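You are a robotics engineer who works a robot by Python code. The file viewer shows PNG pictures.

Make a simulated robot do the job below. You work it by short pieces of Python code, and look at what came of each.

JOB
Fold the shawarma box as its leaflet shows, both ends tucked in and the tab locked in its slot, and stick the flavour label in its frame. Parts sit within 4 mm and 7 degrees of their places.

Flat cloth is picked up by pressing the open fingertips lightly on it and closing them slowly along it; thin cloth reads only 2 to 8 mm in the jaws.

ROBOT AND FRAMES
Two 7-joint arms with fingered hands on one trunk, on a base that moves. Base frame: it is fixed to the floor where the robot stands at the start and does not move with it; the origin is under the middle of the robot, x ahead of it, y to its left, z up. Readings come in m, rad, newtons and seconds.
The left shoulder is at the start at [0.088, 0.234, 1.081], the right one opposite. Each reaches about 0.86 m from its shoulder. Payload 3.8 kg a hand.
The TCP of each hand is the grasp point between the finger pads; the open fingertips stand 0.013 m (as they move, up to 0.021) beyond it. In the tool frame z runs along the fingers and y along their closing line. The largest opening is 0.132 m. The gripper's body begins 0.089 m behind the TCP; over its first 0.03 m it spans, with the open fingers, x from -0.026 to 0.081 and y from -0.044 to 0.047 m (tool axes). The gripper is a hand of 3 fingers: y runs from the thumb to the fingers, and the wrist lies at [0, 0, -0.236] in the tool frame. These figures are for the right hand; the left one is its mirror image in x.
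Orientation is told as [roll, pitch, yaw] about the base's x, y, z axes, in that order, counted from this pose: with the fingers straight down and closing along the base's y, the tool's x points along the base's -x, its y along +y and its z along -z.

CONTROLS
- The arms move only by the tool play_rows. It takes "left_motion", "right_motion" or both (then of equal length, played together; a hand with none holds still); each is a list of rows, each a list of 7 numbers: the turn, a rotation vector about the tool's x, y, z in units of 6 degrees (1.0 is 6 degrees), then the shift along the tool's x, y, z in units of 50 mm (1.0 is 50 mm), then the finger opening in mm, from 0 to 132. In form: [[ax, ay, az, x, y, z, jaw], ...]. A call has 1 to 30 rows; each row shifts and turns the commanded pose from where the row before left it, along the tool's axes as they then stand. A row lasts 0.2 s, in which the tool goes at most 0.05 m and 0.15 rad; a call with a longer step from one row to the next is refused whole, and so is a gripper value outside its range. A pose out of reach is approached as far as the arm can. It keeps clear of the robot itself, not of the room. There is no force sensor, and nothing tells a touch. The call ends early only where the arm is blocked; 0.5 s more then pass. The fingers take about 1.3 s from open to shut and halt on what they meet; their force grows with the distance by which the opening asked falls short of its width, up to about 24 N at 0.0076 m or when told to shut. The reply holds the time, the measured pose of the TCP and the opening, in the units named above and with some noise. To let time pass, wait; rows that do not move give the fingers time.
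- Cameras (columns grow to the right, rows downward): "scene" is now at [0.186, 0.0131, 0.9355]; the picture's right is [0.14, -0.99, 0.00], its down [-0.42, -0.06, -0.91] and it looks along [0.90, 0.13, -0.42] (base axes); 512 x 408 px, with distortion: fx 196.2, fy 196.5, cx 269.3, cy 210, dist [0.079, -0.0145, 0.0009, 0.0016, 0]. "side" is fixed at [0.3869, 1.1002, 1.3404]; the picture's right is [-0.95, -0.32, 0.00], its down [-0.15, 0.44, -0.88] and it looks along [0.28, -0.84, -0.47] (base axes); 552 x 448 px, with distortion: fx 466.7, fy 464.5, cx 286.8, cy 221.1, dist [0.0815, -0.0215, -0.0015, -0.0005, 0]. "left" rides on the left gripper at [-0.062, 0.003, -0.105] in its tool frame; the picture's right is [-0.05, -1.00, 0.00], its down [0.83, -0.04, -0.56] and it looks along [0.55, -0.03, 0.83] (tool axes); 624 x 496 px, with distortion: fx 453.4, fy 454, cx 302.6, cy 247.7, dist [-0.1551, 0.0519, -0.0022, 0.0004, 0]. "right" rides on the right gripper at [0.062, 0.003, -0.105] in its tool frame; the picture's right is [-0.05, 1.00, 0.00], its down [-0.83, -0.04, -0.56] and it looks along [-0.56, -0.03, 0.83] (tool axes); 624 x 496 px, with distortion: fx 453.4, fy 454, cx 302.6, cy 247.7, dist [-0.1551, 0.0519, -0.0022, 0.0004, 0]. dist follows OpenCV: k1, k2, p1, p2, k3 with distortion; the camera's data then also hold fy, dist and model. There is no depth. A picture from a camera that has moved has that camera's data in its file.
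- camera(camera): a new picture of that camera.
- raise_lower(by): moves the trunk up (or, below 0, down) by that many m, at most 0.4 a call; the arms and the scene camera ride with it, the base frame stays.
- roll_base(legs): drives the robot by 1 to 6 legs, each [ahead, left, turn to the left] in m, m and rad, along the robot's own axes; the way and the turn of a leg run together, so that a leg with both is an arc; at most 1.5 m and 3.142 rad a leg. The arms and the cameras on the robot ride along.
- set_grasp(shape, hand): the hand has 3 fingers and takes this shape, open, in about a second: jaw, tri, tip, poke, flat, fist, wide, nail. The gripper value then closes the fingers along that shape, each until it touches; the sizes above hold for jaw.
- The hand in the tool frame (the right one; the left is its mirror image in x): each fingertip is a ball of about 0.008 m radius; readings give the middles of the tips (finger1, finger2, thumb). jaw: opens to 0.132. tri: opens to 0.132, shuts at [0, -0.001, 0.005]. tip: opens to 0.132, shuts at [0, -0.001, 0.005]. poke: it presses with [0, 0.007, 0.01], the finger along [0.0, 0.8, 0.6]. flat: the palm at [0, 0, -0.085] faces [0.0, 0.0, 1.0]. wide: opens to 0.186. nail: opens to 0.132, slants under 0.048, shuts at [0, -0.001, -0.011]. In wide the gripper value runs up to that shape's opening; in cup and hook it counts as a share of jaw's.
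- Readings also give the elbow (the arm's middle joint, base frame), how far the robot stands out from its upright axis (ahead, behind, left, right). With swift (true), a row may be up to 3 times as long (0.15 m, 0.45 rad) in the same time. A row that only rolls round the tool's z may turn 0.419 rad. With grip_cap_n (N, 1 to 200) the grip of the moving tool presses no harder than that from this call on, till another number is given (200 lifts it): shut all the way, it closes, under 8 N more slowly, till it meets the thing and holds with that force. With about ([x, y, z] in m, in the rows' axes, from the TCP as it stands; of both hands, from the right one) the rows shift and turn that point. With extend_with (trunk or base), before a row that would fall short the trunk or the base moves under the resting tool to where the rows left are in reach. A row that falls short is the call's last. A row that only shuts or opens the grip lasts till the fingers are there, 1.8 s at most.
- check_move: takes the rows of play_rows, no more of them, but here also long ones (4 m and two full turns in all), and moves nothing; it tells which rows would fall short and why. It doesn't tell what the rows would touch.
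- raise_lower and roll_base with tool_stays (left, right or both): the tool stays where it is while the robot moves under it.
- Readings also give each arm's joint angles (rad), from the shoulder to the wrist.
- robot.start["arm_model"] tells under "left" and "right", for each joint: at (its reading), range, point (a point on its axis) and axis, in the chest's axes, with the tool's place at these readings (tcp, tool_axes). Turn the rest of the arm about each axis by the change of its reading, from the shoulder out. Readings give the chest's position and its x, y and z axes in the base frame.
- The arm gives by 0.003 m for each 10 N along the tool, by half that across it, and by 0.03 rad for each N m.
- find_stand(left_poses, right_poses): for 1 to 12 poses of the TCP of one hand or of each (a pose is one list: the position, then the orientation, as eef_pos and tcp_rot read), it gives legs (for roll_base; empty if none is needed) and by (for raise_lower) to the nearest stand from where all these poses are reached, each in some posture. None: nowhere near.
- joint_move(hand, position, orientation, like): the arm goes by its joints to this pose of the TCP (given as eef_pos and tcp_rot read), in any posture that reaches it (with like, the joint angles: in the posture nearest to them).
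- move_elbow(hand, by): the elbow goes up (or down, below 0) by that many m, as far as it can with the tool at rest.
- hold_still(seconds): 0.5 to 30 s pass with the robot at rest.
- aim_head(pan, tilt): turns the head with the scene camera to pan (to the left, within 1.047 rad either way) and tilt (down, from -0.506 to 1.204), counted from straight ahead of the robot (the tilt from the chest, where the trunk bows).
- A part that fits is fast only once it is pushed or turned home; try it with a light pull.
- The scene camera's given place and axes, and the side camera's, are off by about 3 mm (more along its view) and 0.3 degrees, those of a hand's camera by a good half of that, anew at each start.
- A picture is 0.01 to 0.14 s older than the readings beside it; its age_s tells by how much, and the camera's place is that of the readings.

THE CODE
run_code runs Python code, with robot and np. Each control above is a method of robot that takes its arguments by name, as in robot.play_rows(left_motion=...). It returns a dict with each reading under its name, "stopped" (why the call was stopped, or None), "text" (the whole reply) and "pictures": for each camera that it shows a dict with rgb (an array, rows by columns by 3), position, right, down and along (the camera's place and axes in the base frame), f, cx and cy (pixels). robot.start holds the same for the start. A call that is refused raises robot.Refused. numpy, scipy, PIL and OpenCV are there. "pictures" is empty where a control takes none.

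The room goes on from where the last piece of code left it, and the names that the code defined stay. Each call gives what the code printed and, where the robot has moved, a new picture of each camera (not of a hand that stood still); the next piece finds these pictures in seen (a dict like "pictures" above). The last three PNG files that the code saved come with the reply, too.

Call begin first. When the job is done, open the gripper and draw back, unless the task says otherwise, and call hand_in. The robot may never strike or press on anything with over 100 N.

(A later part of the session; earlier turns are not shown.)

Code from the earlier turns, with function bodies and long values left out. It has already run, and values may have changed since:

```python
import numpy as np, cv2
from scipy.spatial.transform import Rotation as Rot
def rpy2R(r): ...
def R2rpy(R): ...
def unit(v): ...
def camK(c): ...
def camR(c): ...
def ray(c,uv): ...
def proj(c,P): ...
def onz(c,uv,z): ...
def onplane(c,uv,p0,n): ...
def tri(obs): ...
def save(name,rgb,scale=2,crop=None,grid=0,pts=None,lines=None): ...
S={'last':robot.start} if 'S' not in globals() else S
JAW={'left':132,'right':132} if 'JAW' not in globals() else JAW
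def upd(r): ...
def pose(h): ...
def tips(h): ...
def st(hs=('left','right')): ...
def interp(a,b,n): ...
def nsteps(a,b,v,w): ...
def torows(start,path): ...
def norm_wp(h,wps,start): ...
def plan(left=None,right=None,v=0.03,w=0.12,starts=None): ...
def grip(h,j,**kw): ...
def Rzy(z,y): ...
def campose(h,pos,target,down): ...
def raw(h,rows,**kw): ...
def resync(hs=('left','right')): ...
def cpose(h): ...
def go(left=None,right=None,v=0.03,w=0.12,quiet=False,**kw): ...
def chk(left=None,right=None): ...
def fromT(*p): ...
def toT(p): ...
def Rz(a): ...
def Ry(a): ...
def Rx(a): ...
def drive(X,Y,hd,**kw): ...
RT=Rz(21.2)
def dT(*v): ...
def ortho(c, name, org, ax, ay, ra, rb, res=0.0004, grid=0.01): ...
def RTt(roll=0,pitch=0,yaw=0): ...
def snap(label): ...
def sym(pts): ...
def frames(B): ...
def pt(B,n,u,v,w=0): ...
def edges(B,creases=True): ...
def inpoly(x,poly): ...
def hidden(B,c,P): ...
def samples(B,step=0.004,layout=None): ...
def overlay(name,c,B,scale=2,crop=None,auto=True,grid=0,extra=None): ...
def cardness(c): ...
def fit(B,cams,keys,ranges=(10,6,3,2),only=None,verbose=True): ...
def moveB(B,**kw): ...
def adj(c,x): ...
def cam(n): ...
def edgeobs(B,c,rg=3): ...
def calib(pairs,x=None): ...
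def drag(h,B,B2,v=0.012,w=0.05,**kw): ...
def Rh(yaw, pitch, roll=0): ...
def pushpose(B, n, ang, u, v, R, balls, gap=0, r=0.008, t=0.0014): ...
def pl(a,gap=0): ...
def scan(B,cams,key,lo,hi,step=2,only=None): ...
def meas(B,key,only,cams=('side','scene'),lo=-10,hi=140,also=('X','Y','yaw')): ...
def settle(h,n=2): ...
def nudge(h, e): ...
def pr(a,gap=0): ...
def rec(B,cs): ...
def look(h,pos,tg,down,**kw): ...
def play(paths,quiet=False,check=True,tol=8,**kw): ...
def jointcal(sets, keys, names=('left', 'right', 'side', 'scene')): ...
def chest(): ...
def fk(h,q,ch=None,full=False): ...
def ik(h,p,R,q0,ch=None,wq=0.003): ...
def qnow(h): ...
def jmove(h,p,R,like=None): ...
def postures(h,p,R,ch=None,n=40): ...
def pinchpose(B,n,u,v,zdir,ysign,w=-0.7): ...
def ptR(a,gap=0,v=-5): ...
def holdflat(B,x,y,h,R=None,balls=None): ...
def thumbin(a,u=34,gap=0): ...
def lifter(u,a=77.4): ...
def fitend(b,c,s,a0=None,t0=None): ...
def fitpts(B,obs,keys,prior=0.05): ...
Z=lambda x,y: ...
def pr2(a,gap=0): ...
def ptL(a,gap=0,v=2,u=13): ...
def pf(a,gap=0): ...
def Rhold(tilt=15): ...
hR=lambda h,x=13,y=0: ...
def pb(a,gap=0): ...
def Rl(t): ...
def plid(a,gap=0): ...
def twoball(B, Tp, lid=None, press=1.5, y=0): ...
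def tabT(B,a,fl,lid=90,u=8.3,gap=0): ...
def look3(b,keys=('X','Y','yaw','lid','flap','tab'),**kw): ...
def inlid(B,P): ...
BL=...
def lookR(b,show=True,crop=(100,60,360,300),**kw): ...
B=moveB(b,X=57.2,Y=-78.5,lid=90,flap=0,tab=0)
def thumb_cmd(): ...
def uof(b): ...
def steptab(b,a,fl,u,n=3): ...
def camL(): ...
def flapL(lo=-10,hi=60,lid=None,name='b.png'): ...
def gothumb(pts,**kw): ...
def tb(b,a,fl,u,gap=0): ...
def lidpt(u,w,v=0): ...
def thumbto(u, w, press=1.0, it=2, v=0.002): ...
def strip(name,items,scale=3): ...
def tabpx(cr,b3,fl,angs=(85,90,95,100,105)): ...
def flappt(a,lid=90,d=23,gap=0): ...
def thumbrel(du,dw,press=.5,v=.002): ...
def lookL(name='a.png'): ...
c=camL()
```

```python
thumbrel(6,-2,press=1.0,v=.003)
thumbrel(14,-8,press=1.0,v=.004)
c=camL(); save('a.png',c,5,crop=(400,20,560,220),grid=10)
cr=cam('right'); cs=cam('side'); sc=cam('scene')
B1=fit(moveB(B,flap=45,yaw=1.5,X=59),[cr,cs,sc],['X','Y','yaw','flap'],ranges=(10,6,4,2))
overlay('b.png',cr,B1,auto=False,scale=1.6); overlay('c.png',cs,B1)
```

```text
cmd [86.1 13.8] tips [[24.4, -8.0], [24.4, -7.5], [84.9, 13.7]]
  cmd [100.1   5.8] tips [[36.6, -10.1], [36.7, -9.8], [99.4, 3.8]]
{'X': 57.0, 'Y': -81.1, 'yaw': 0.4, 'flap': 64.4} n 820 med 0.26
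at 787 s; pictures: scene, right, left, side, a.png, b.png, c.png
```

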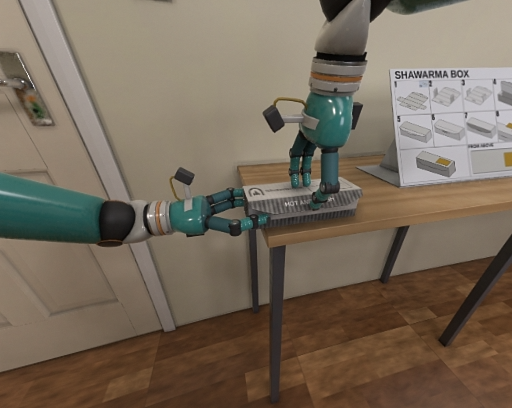

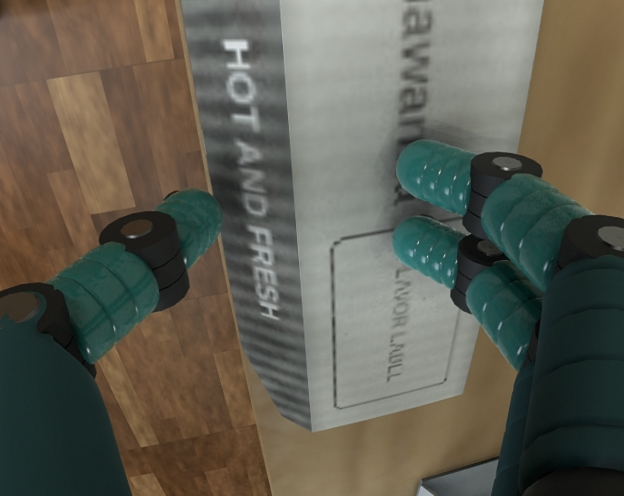

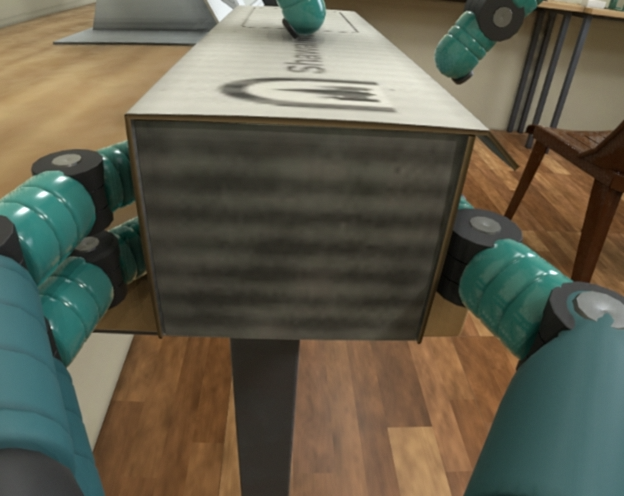

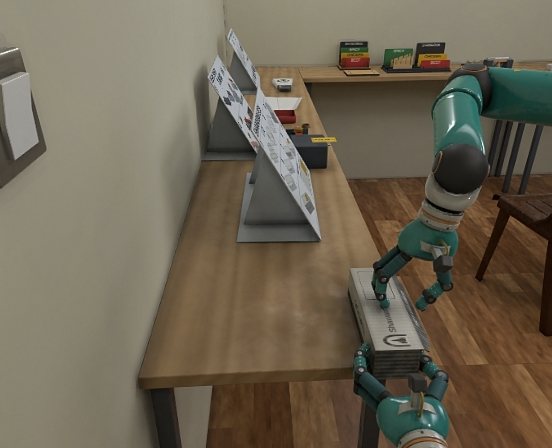

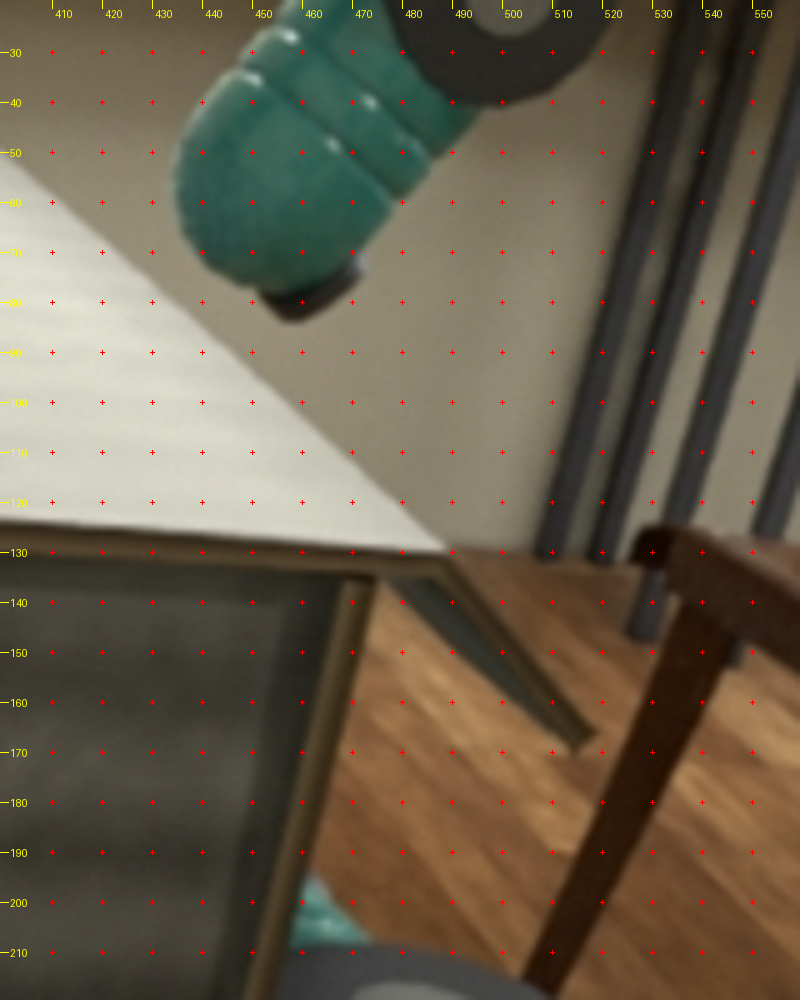

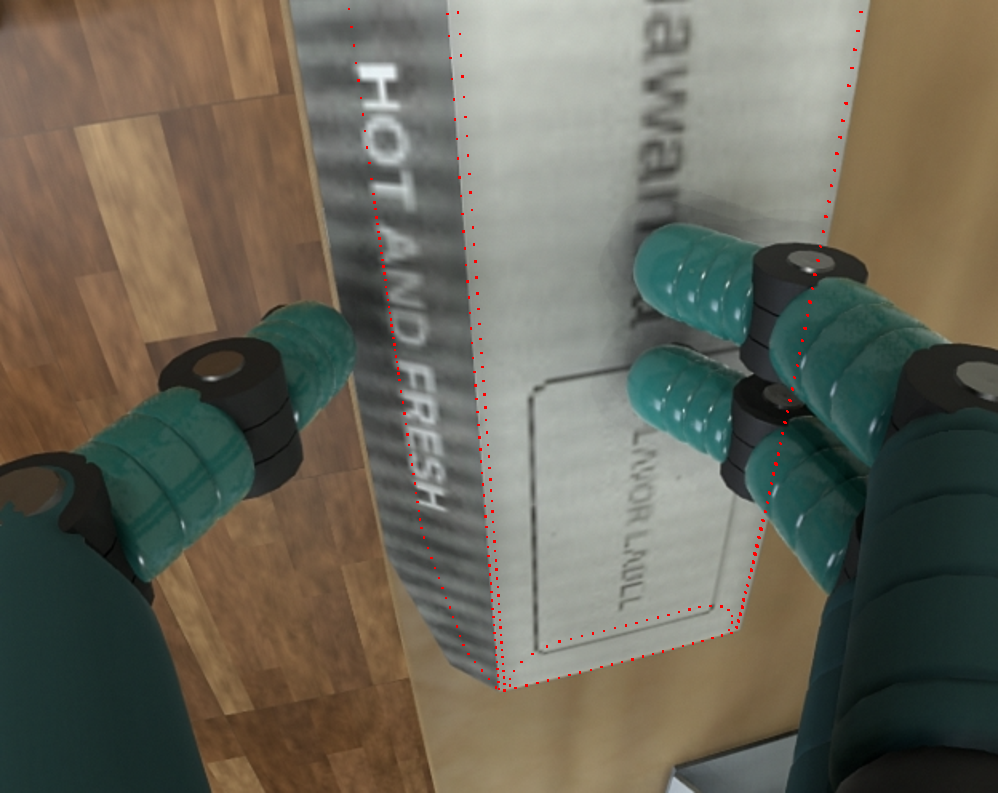

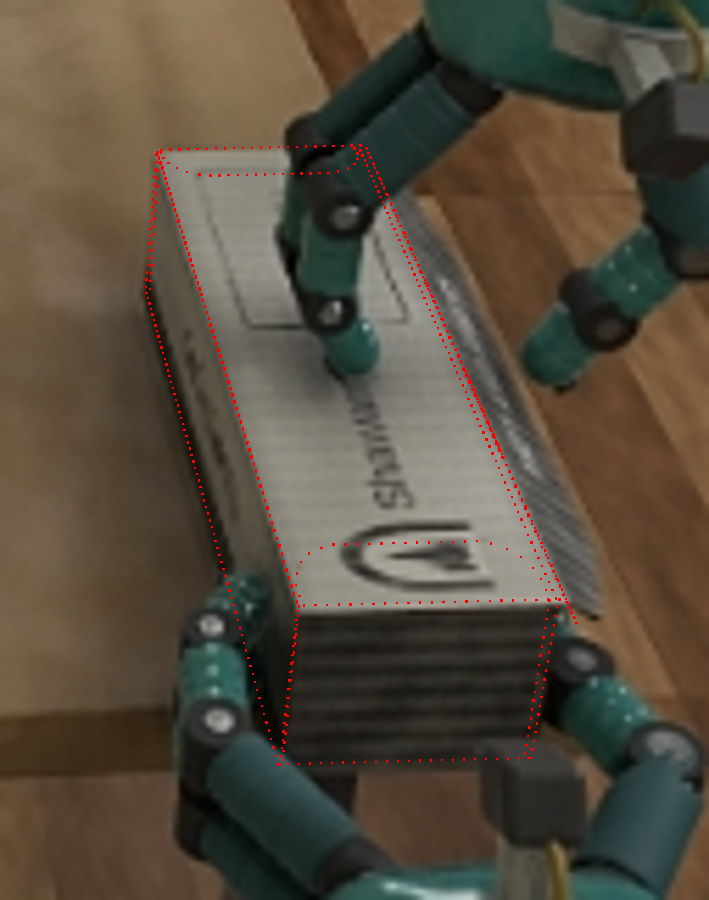

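```python
B=moveB(B,X=57.2,Y=-79.5,yaw=0.2,flap=39)
p,R=cpose('right')
Rv=RTt(yaw=-90+B['yaw']); print(np.round(RT.T@Rv,2),np.round(RT.T@R,2))
go(right=[(p+[0,0,.02],R),(pt(B,'base',-6,0,115),Rv)],v=.01,w=.06)
TT={}
for j in (100,90,80,70,60,100):
    grip('right',j); acc=[]
    for k in range(4):
        upd(robot.hold_still(seconds=.5)); P,RR=pose('right'); acc.append((tips('right')-P)@RR)
    TT[j]=np.mean(acc,0); print(j,S['last']['right_gripper_width'],np.round(TT[j]*1000,1).tolist(),np.round(np.std(acc,0).mean()*1000,2))
cr=cam('right'); cs=cam('side'); sc=cam('scene')
B1=fit(moveB(B,lid=74,flap=39),[cr,cs,sc],['lid'],ranges=(10,6,4,2),only=['lid','flap'])
overlay('b.png',cr,B1,auto=False,scale=1.6); overlay('c.png',cs,B1)
```

```text
[[-0.  1.  0.]
 [ 1.  0.  0.]
 [ 0.  0. -1.]] [[ 0.    0.98  0.22]
 [ 1.   -0.   -0.  ]
 [-0.    0.22 -0.98]]
  right at [ 51.6 -79.9 117.1] err(T) [ 0.4 -0.3  1.2] rot [ 0.3 -0.2 -0.1] w 0.0487 q [ 1.73  1.06 -1.26  1.72 -1.51  1.53 -2.09]
100 0.0976 [[11.4, 57.3, 6.0], [-11.7, 57.2, 5.1], [-0.0, -59.2, 4.2]] 0.0
90 0.0861 [[12.3, 51.9, 4.7], [-12.2, 52.1, 3.8], [0.4, -53.8, 3.9]] 0.0
80 0.0784 [[11.9, 47.9, 5.3], [-11.5, 47.6, 5.0], [-0.4, -48.6, 4.0]] 0.0
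70 0.069 [[12.2, 42.4, 5.4], [-11.6, 43.2, 5.3], [0.4, -44.1, 3.8]] 0.0
60 0.0597 [[12.0, 38.4, 5.1], [-12.2, 37.9, 5.2], [-0.0, -39.4, 3.4]] 0.0
100 0.0976 [[12.3, 57.4, 6.3], [-12.6, 57.3, 4.8], [-0.1, -58.5, 3.5]] 0.0
{'lid': 70.8} n 616 med 0.25
at 808 s; pictures: scene, right, left, side, b.png, c.png
```

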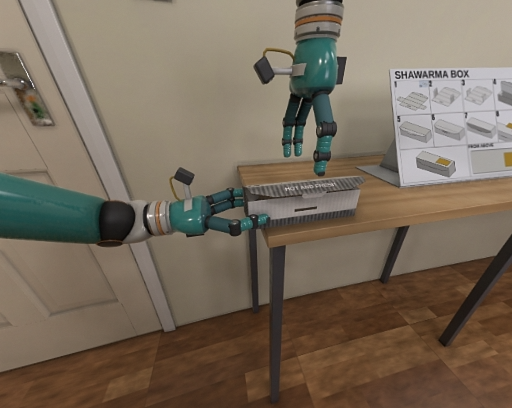

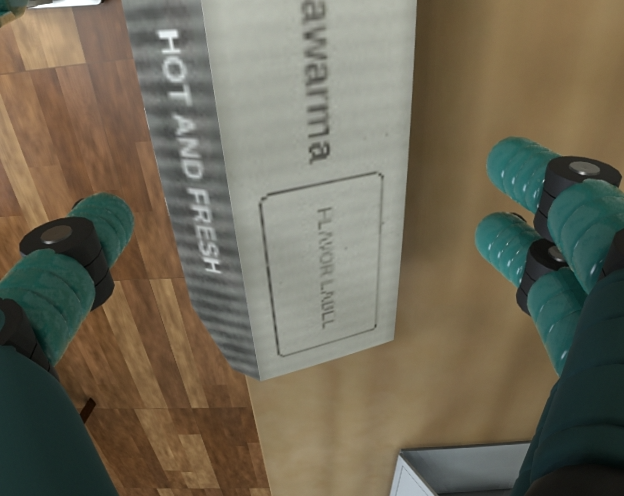

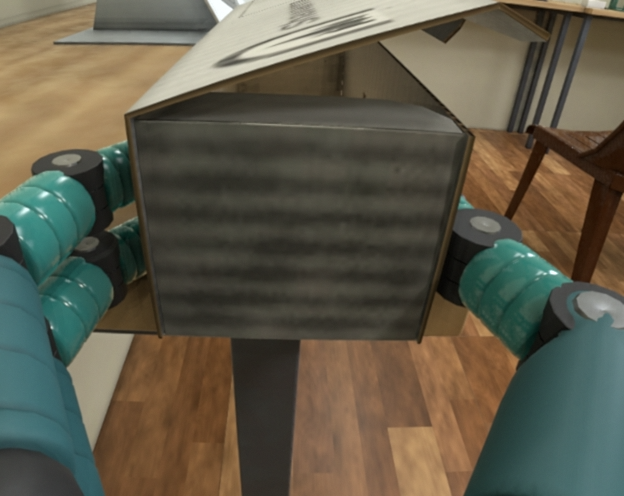

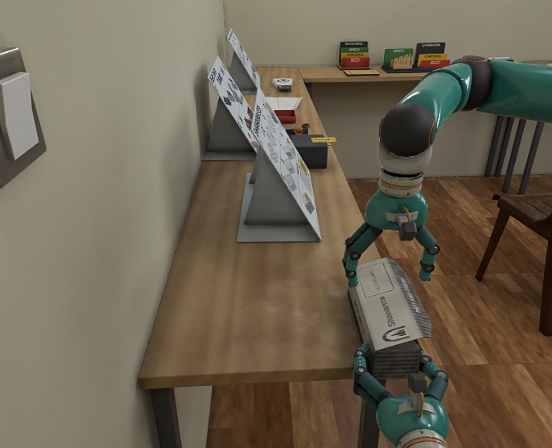

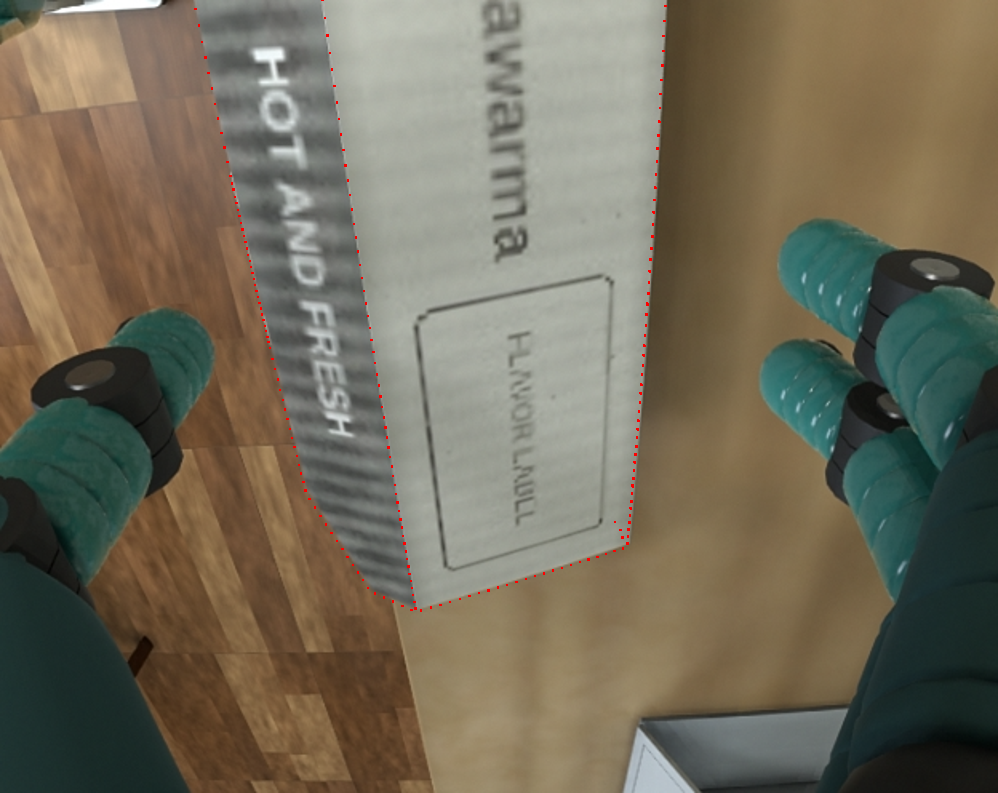

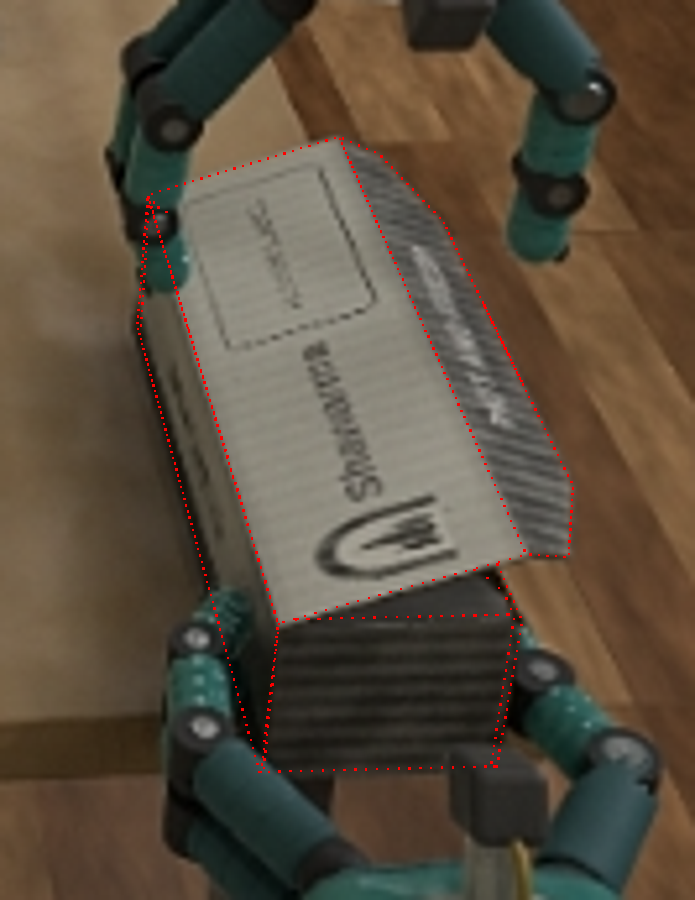

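```python
c=camL()
bl=moveB(BL,lid=71,flap=39,tab=93)
overlay('a.png',c,bl,auto=False,scale=7,crop=(400,0,560,70),grid=10)
for tab in (85,90,95,100):
    bb=moveB(bl,tab=tab); print(tab,np.round(proj(c,np.array([pt(bb,'flap',0,107),pt(bb,'flap',14.5,103),pt(bb,'flap',28.8,68),pt(bb,'tab',0,21),pt(bb,'tab',4,21),pt(bb,'tab',11.5,16),pt(bb,'tab',11.5,-16)])),1).tolist())
save('b.png',c,8,crop=(400,0,560,70))
save('c.png',sc,10,crop=(240,160,370,230))
```

```text
85 [[497.9, 9.1], [549.0, 43.0], [525.4, 44.5], [466.5, 21.4], [461.5, 32.3], [448.0, 49.8], [425.8, 36.5]]
90 [[497.9, 9.1], [549.0, 43.0], [525.4, 44.5], [466.5, 21.4], [460.7, 31.9], [445.8, 48.7], [423.8, 35.5]]
95 [[497.9, 9.1], [549.0, 43.0], [525.4, 44.5], [466.5, 21.4], [459.9, 31.4], [443.6, 47.4], [421.9, 34.4]]
100 [[497.9, 9.1], [549.0, 43.0], [525.4, 44.5], [466.5, 21.4], [459.2, 30.9], [441.6, 45.9], [420.1, 33.1]]
at 808 s; pictures: a.png, b.png, c.png
```

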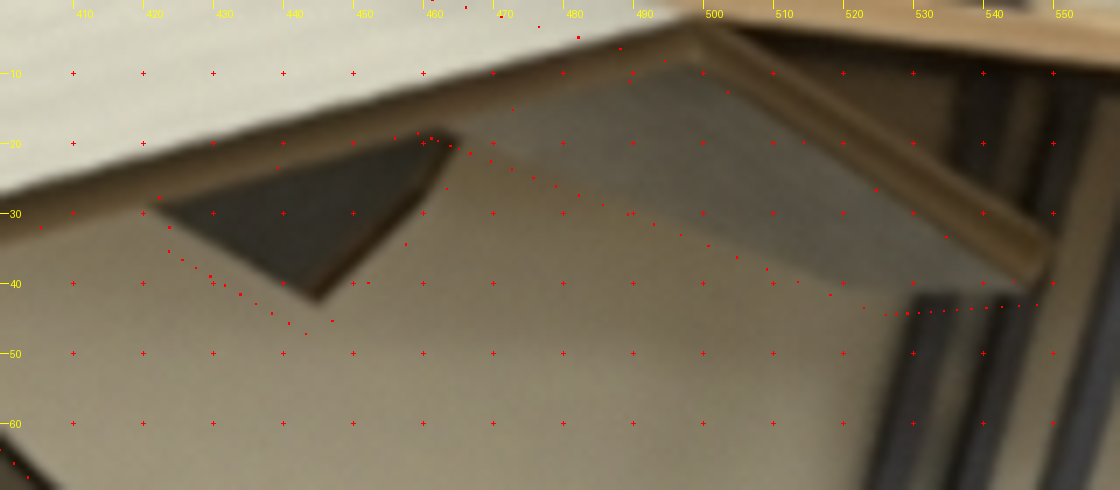

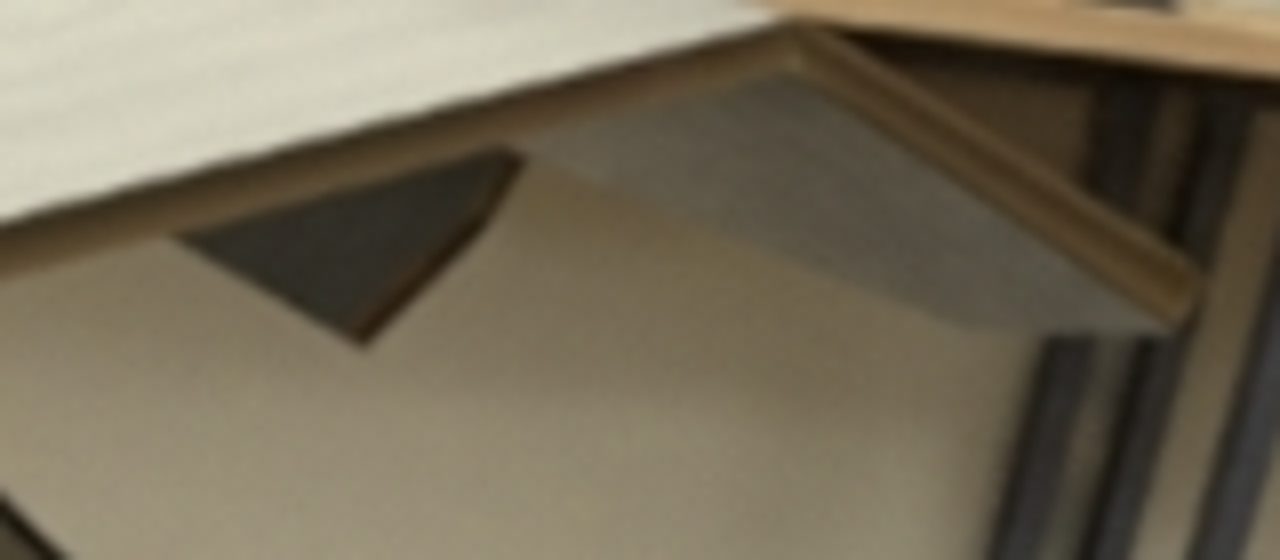

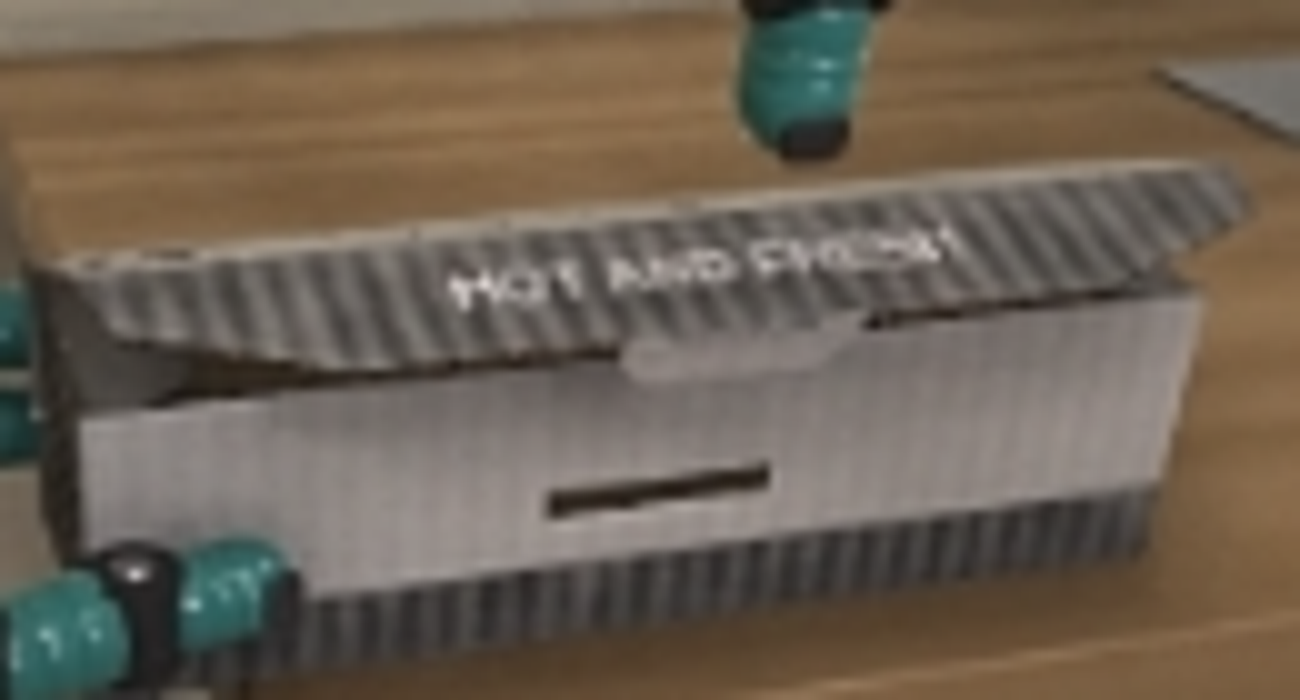

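```python
def span(uT,wT,uF,wF,v=0):
    Tp=lidpt(uT,wT,v);Fp=lidpt(uF,wF,v);D=np.linalg.norm(Fp-Tp)*1000;j=D-16.7
    Q=frames(moveB(B,lid=90))['lid'][1];yv=unit(Fp-Tp);xv=Q[:,1];zv=np.cross(xv,yv)
    if zv@Q[:,2]<0: xv=-xv;zv=-zv
    R=np.column_stack([xv,yv,zv])@Rot.from_rotvec([-np.arctan2(1.3,D),0,0]).as_matrix()
    return (Tp-R@np.array([0,-(j/2+9),4.0])/1000,R,float(j))
grip('right',92,grip_cap_n=12)
go(right=[span(91.5,-32,-17.2,-31)],v=.015,w=.06)
go(right=[span(91.5,-10,-17.2,-9),span(92,7,-16.7,8)],v=.006,w=.06)
print(np.round(inlid(B,tips('right'))[:,[0,2]],1).tolist())
c=camL(); save('a.png',c,5,crop=(400,20,560,220),grid=10)
```

```text
right at [ 54.6 -78.6  95.7] err(T) [-0.2  0.9  0.6] rot [ 0.2 -0.1 -0.2] w 0.0922 q [ 1.7   1.04 -1.28  1.7  -1.55  1.5  -2.1 ]
  right at [ 53.7 -78.9  56. ] err(T) [-0.6  0.6 -0.1] rot [ 0.2 -0.  -0.1] w 0.0927 q [ 1.64  1.01 -1.31  1.69 -1.61  1.44 -2.1 ]
[[-16.8, 9.8], [-16.4, 8.5], [92.5, 7.1]]
at 812 s; pictures: scene, right, side, a.png
```

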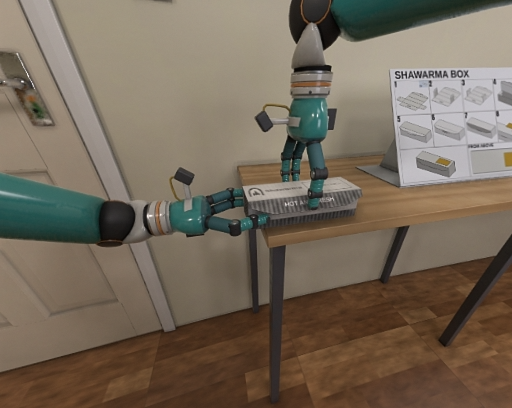

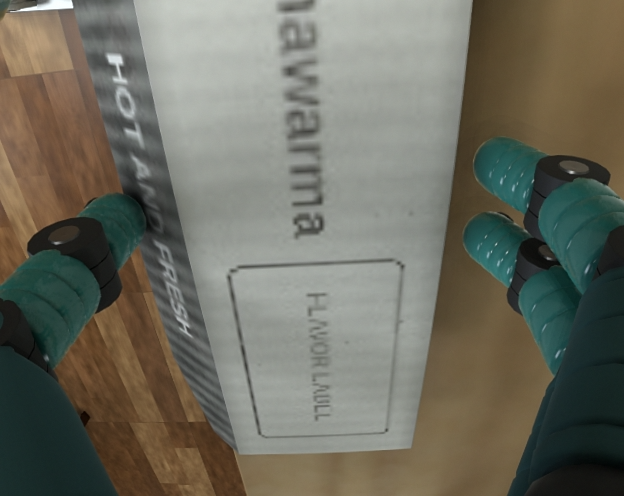

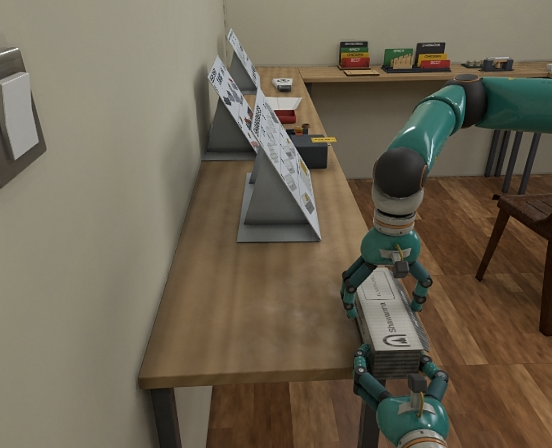

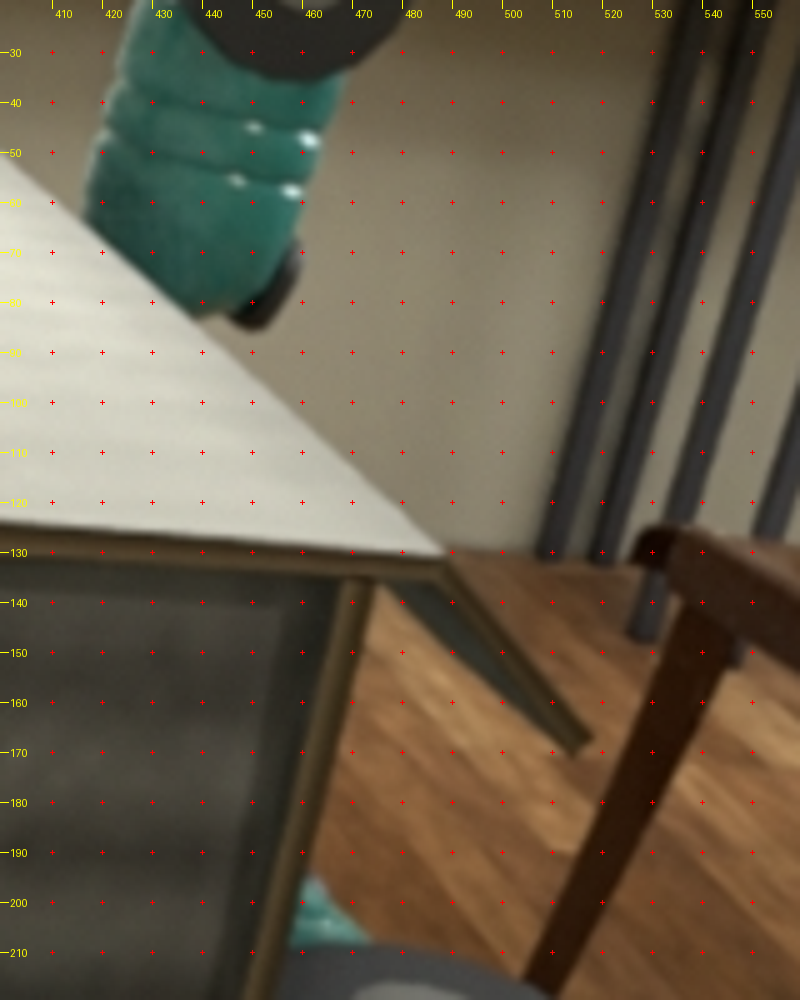

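```python
def rep(name='a.png'):
    print(np.round(inlid(B,tips('right'))[:,[0,2]],1).tolist(),S['last']['right_gripper_width'],JAW['right'],np.round(toT(pose('left')[0])*1000,1))
    c=camL(); save(name,c,5,crop=(400,20,560,220),grid=10); return c
go(right=[span(90.5,11.5,-12,14)],v=.004,w=.04); rep()
go(right=[span(87.5,15.5,-9,18)],v=.004,w=.04); c=rep()
```

```text
right at [ 51.9 -80.2  51.3] err(T) [-0.8 -0.7  0.5] rot [-0.3 -0.2 -0.1] w 0.0847 q [ 1.63  1.   -1.31  1.68 -1.61  1.44 -2.1 ]
[[-10.4, 14.3], [-9.5, 13.2], [88.3, 11.6]] 0.0847 85.83048327204938 [57.3  3.2 24.6]
  right at [ 52.1 -80.3  47. ] err(T) [-0.7 -0.8  0.2] rot [-0.2 -0.3 -0.2] w 0.0812 q [ 1.63  1.   -1.31  1.68 -1.61  1.44 -2.1 ]
[[-8.5, 17.0], [-9.4, 17.2], [87.4, 15.3]] 0.0812 79.83237798790624 [57.4  3.1 24.6]
at 814 s; pictures: scene, right, side, a.png
```

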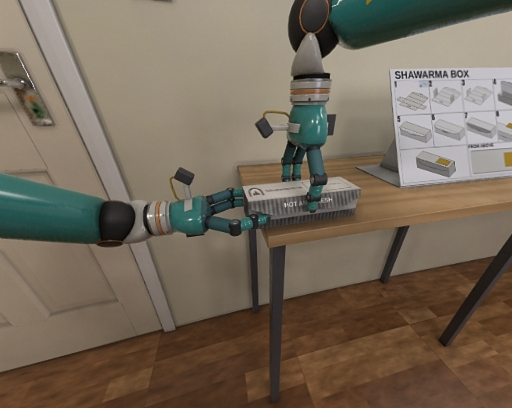

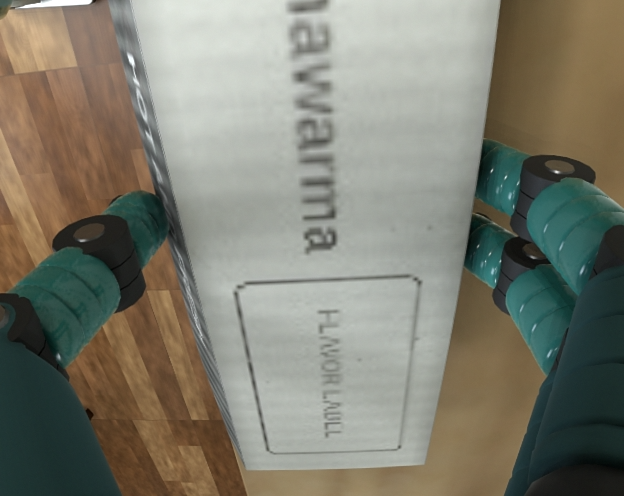

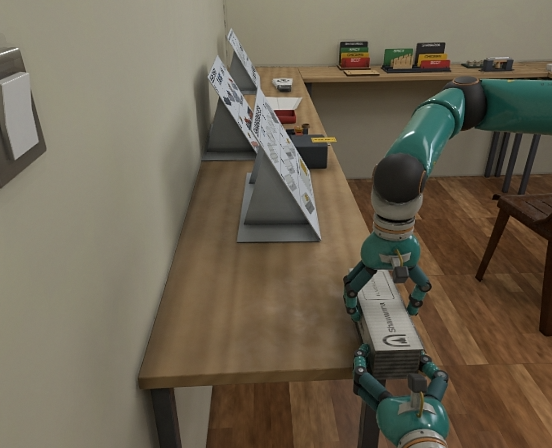

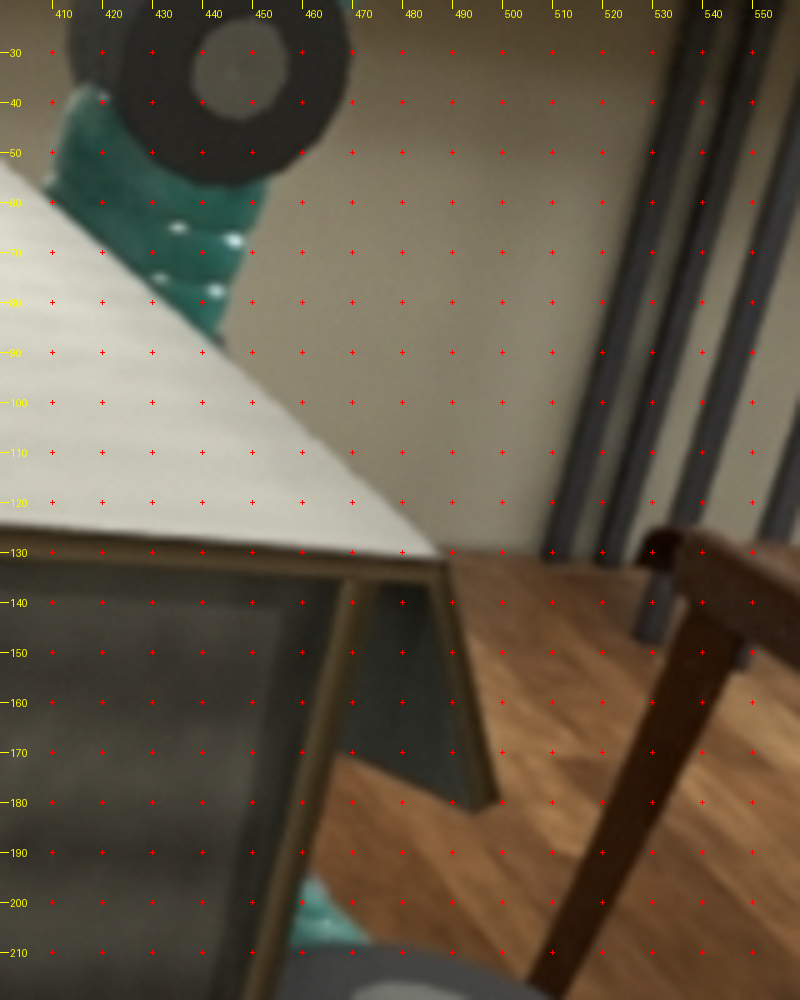

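```python
go(right=[span(84,15.8,-9,18)],v=.004,w=.04); c=rep()
```

```text
right at [ 55.3 -80.4  47.5] err(T) [ 0.8 -0.9  0.9] rot [-0.2 -0.2 -0.1] w 0.077 q [ 1.63  1.   -1.31  1.67 -1.61  1.44 -2.11]
[[-11.3, 17.4], [-10.2, 16.8], [83.1, 15.0]] 0.077 76.32601786597127 [57.8  4.2 24.4]
at 815 s; pictures: scene, side, a.png
```

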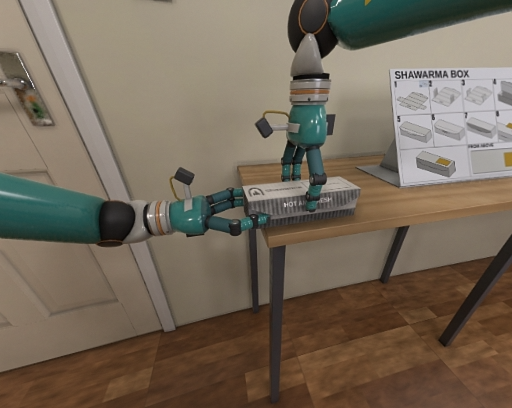

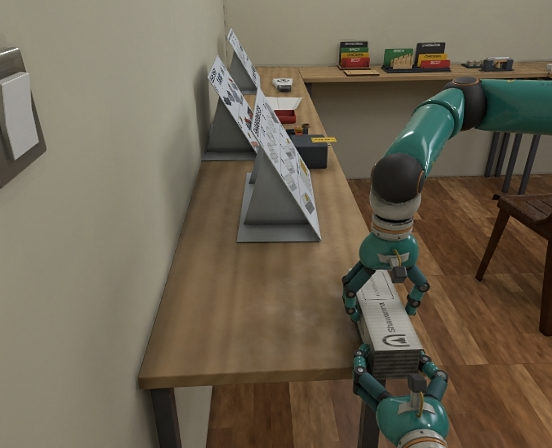

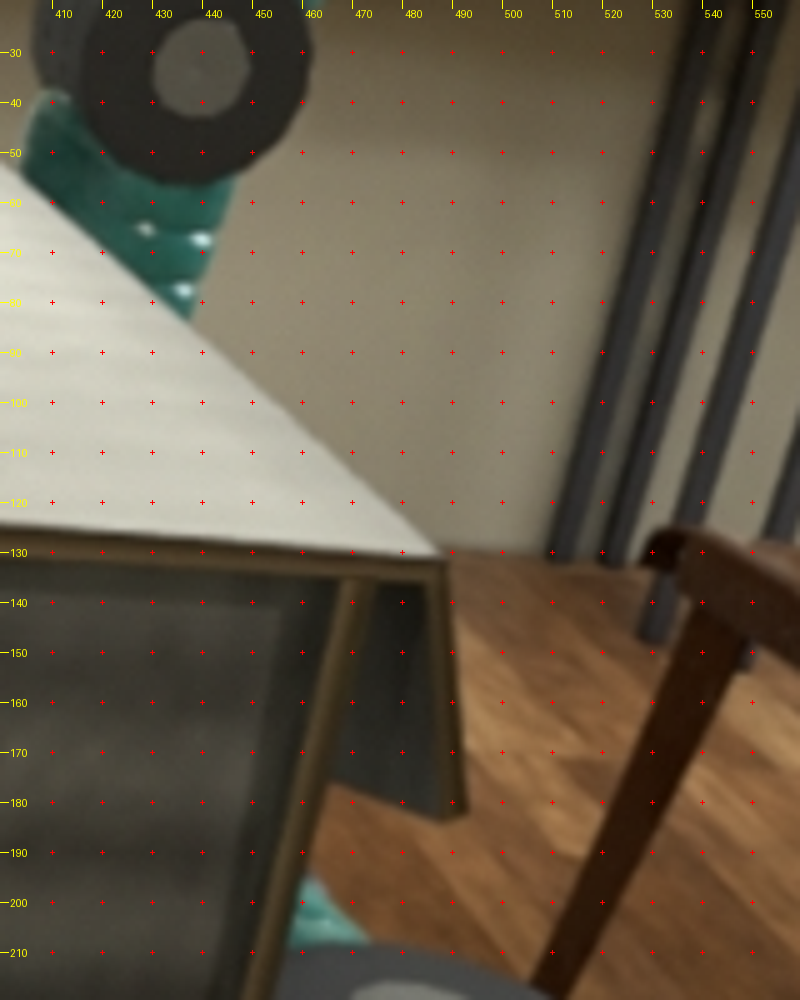

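```python
go(right=[span(81,17.5,-8.7,19)],v=.004,w=.04); c=rep('b.png')
go(right=[span(80.8,15,-8.9,19)[:2]+(JAW['right'],)],v=.002,w=.02); c=rep()
```

```text
right at [ 55.8 -79.9  46.5] err(T) [-0.  -0.4  1.2] rot [ 0.1 -0.4 -0.1] w 0.0675 q [ 1.62  1.   -1.31  1.68 -1.62  1.43 -2.11]
[[-6.8, 17.4], [-7.3, 17.2], [77.4, 16.8]] 0.0675 73.01254092934833 [57.3  4.3 24.5]
  right at [ 56.1 -79.   48.7] err(T) [-0.   0.5  2.2] rot [ 0.  -0.3 -0.3] w 0.0698 q [ 1.63  0.99 -1.31  1.65 -1.59  1.45 -2.13]
[[-8.0, 16.3], [-7.4, 16.3], [78.1, 13.0]] 0.0698 73.01254092934833 [58.2  3.9 24.5]
at 816 s; pictures: scene, right, left, side, b.png, a.png
```

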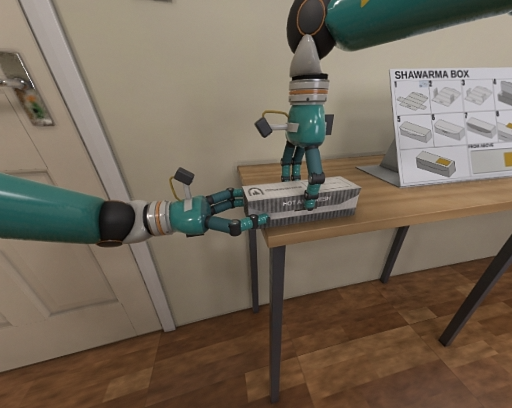

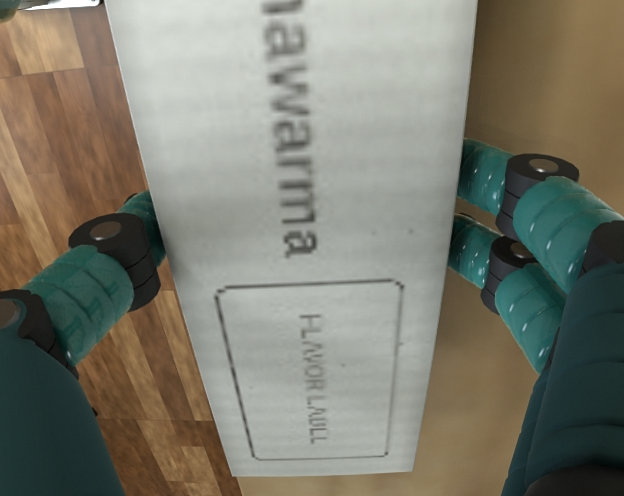

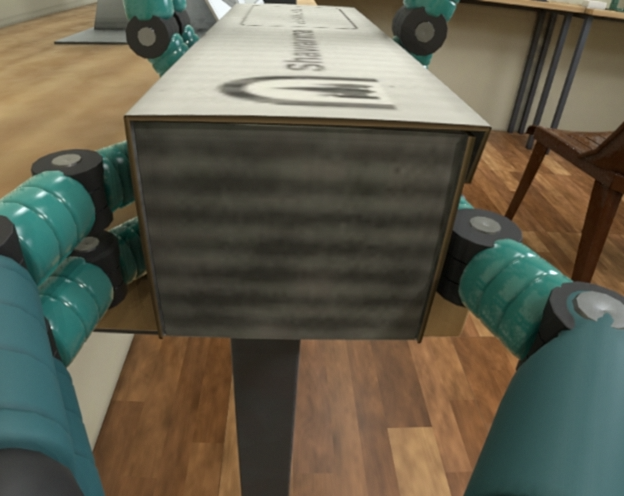

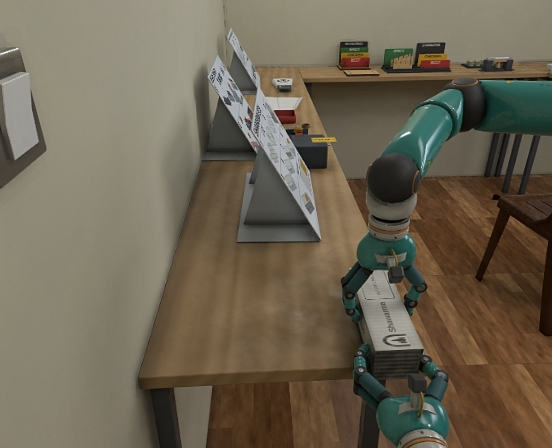

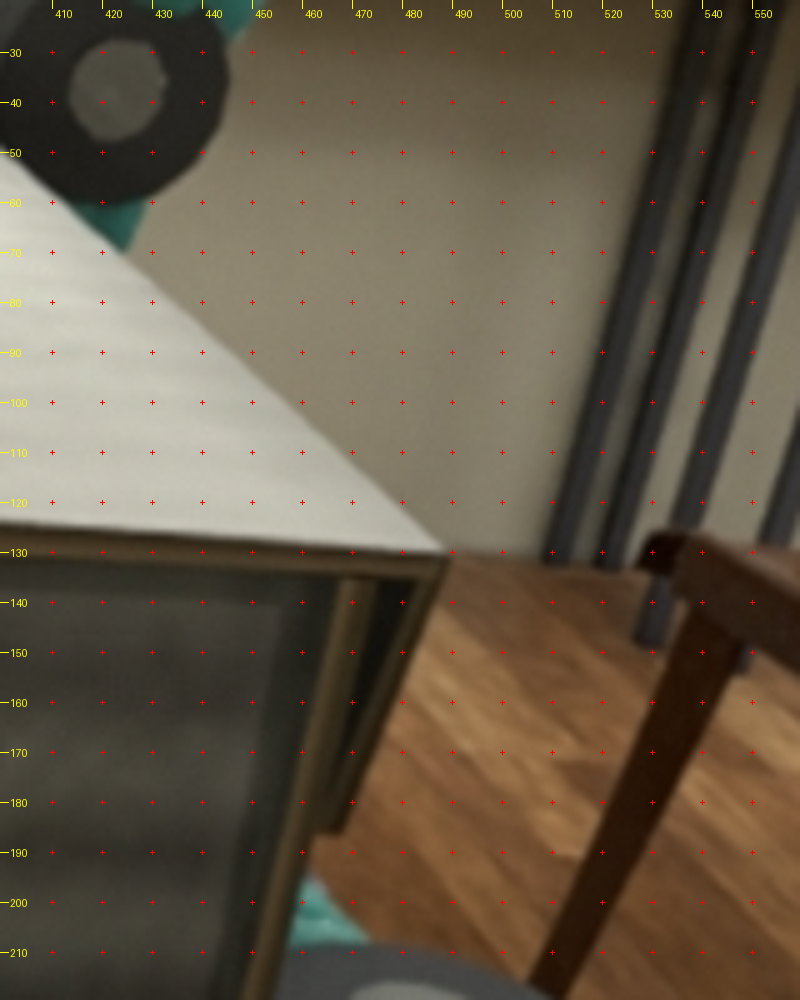

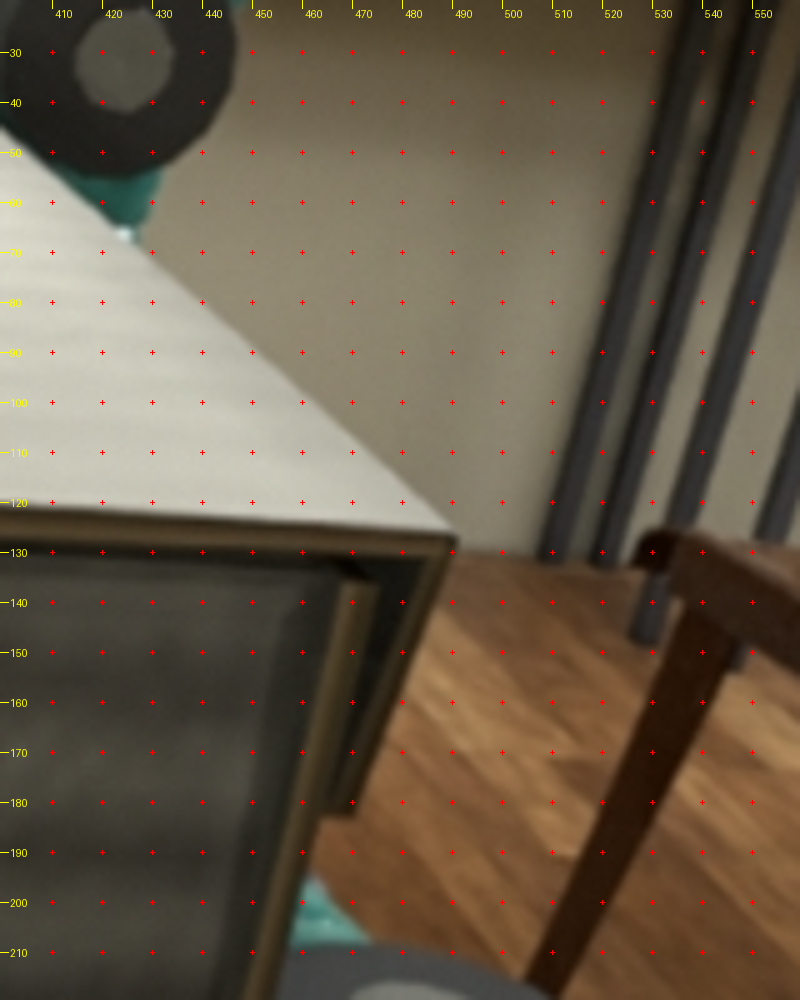

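```python
sc=cam('scene'); save('a.png',sc,10,crop=(240,165,370,235))
overlay('b.png',sc,moveB(B,lid=90,flap=88,tab=92),auto=False,scale=10,crop=(240,165,370,235))
```

```text
at 816 s; pictures: a.png, b.png
```

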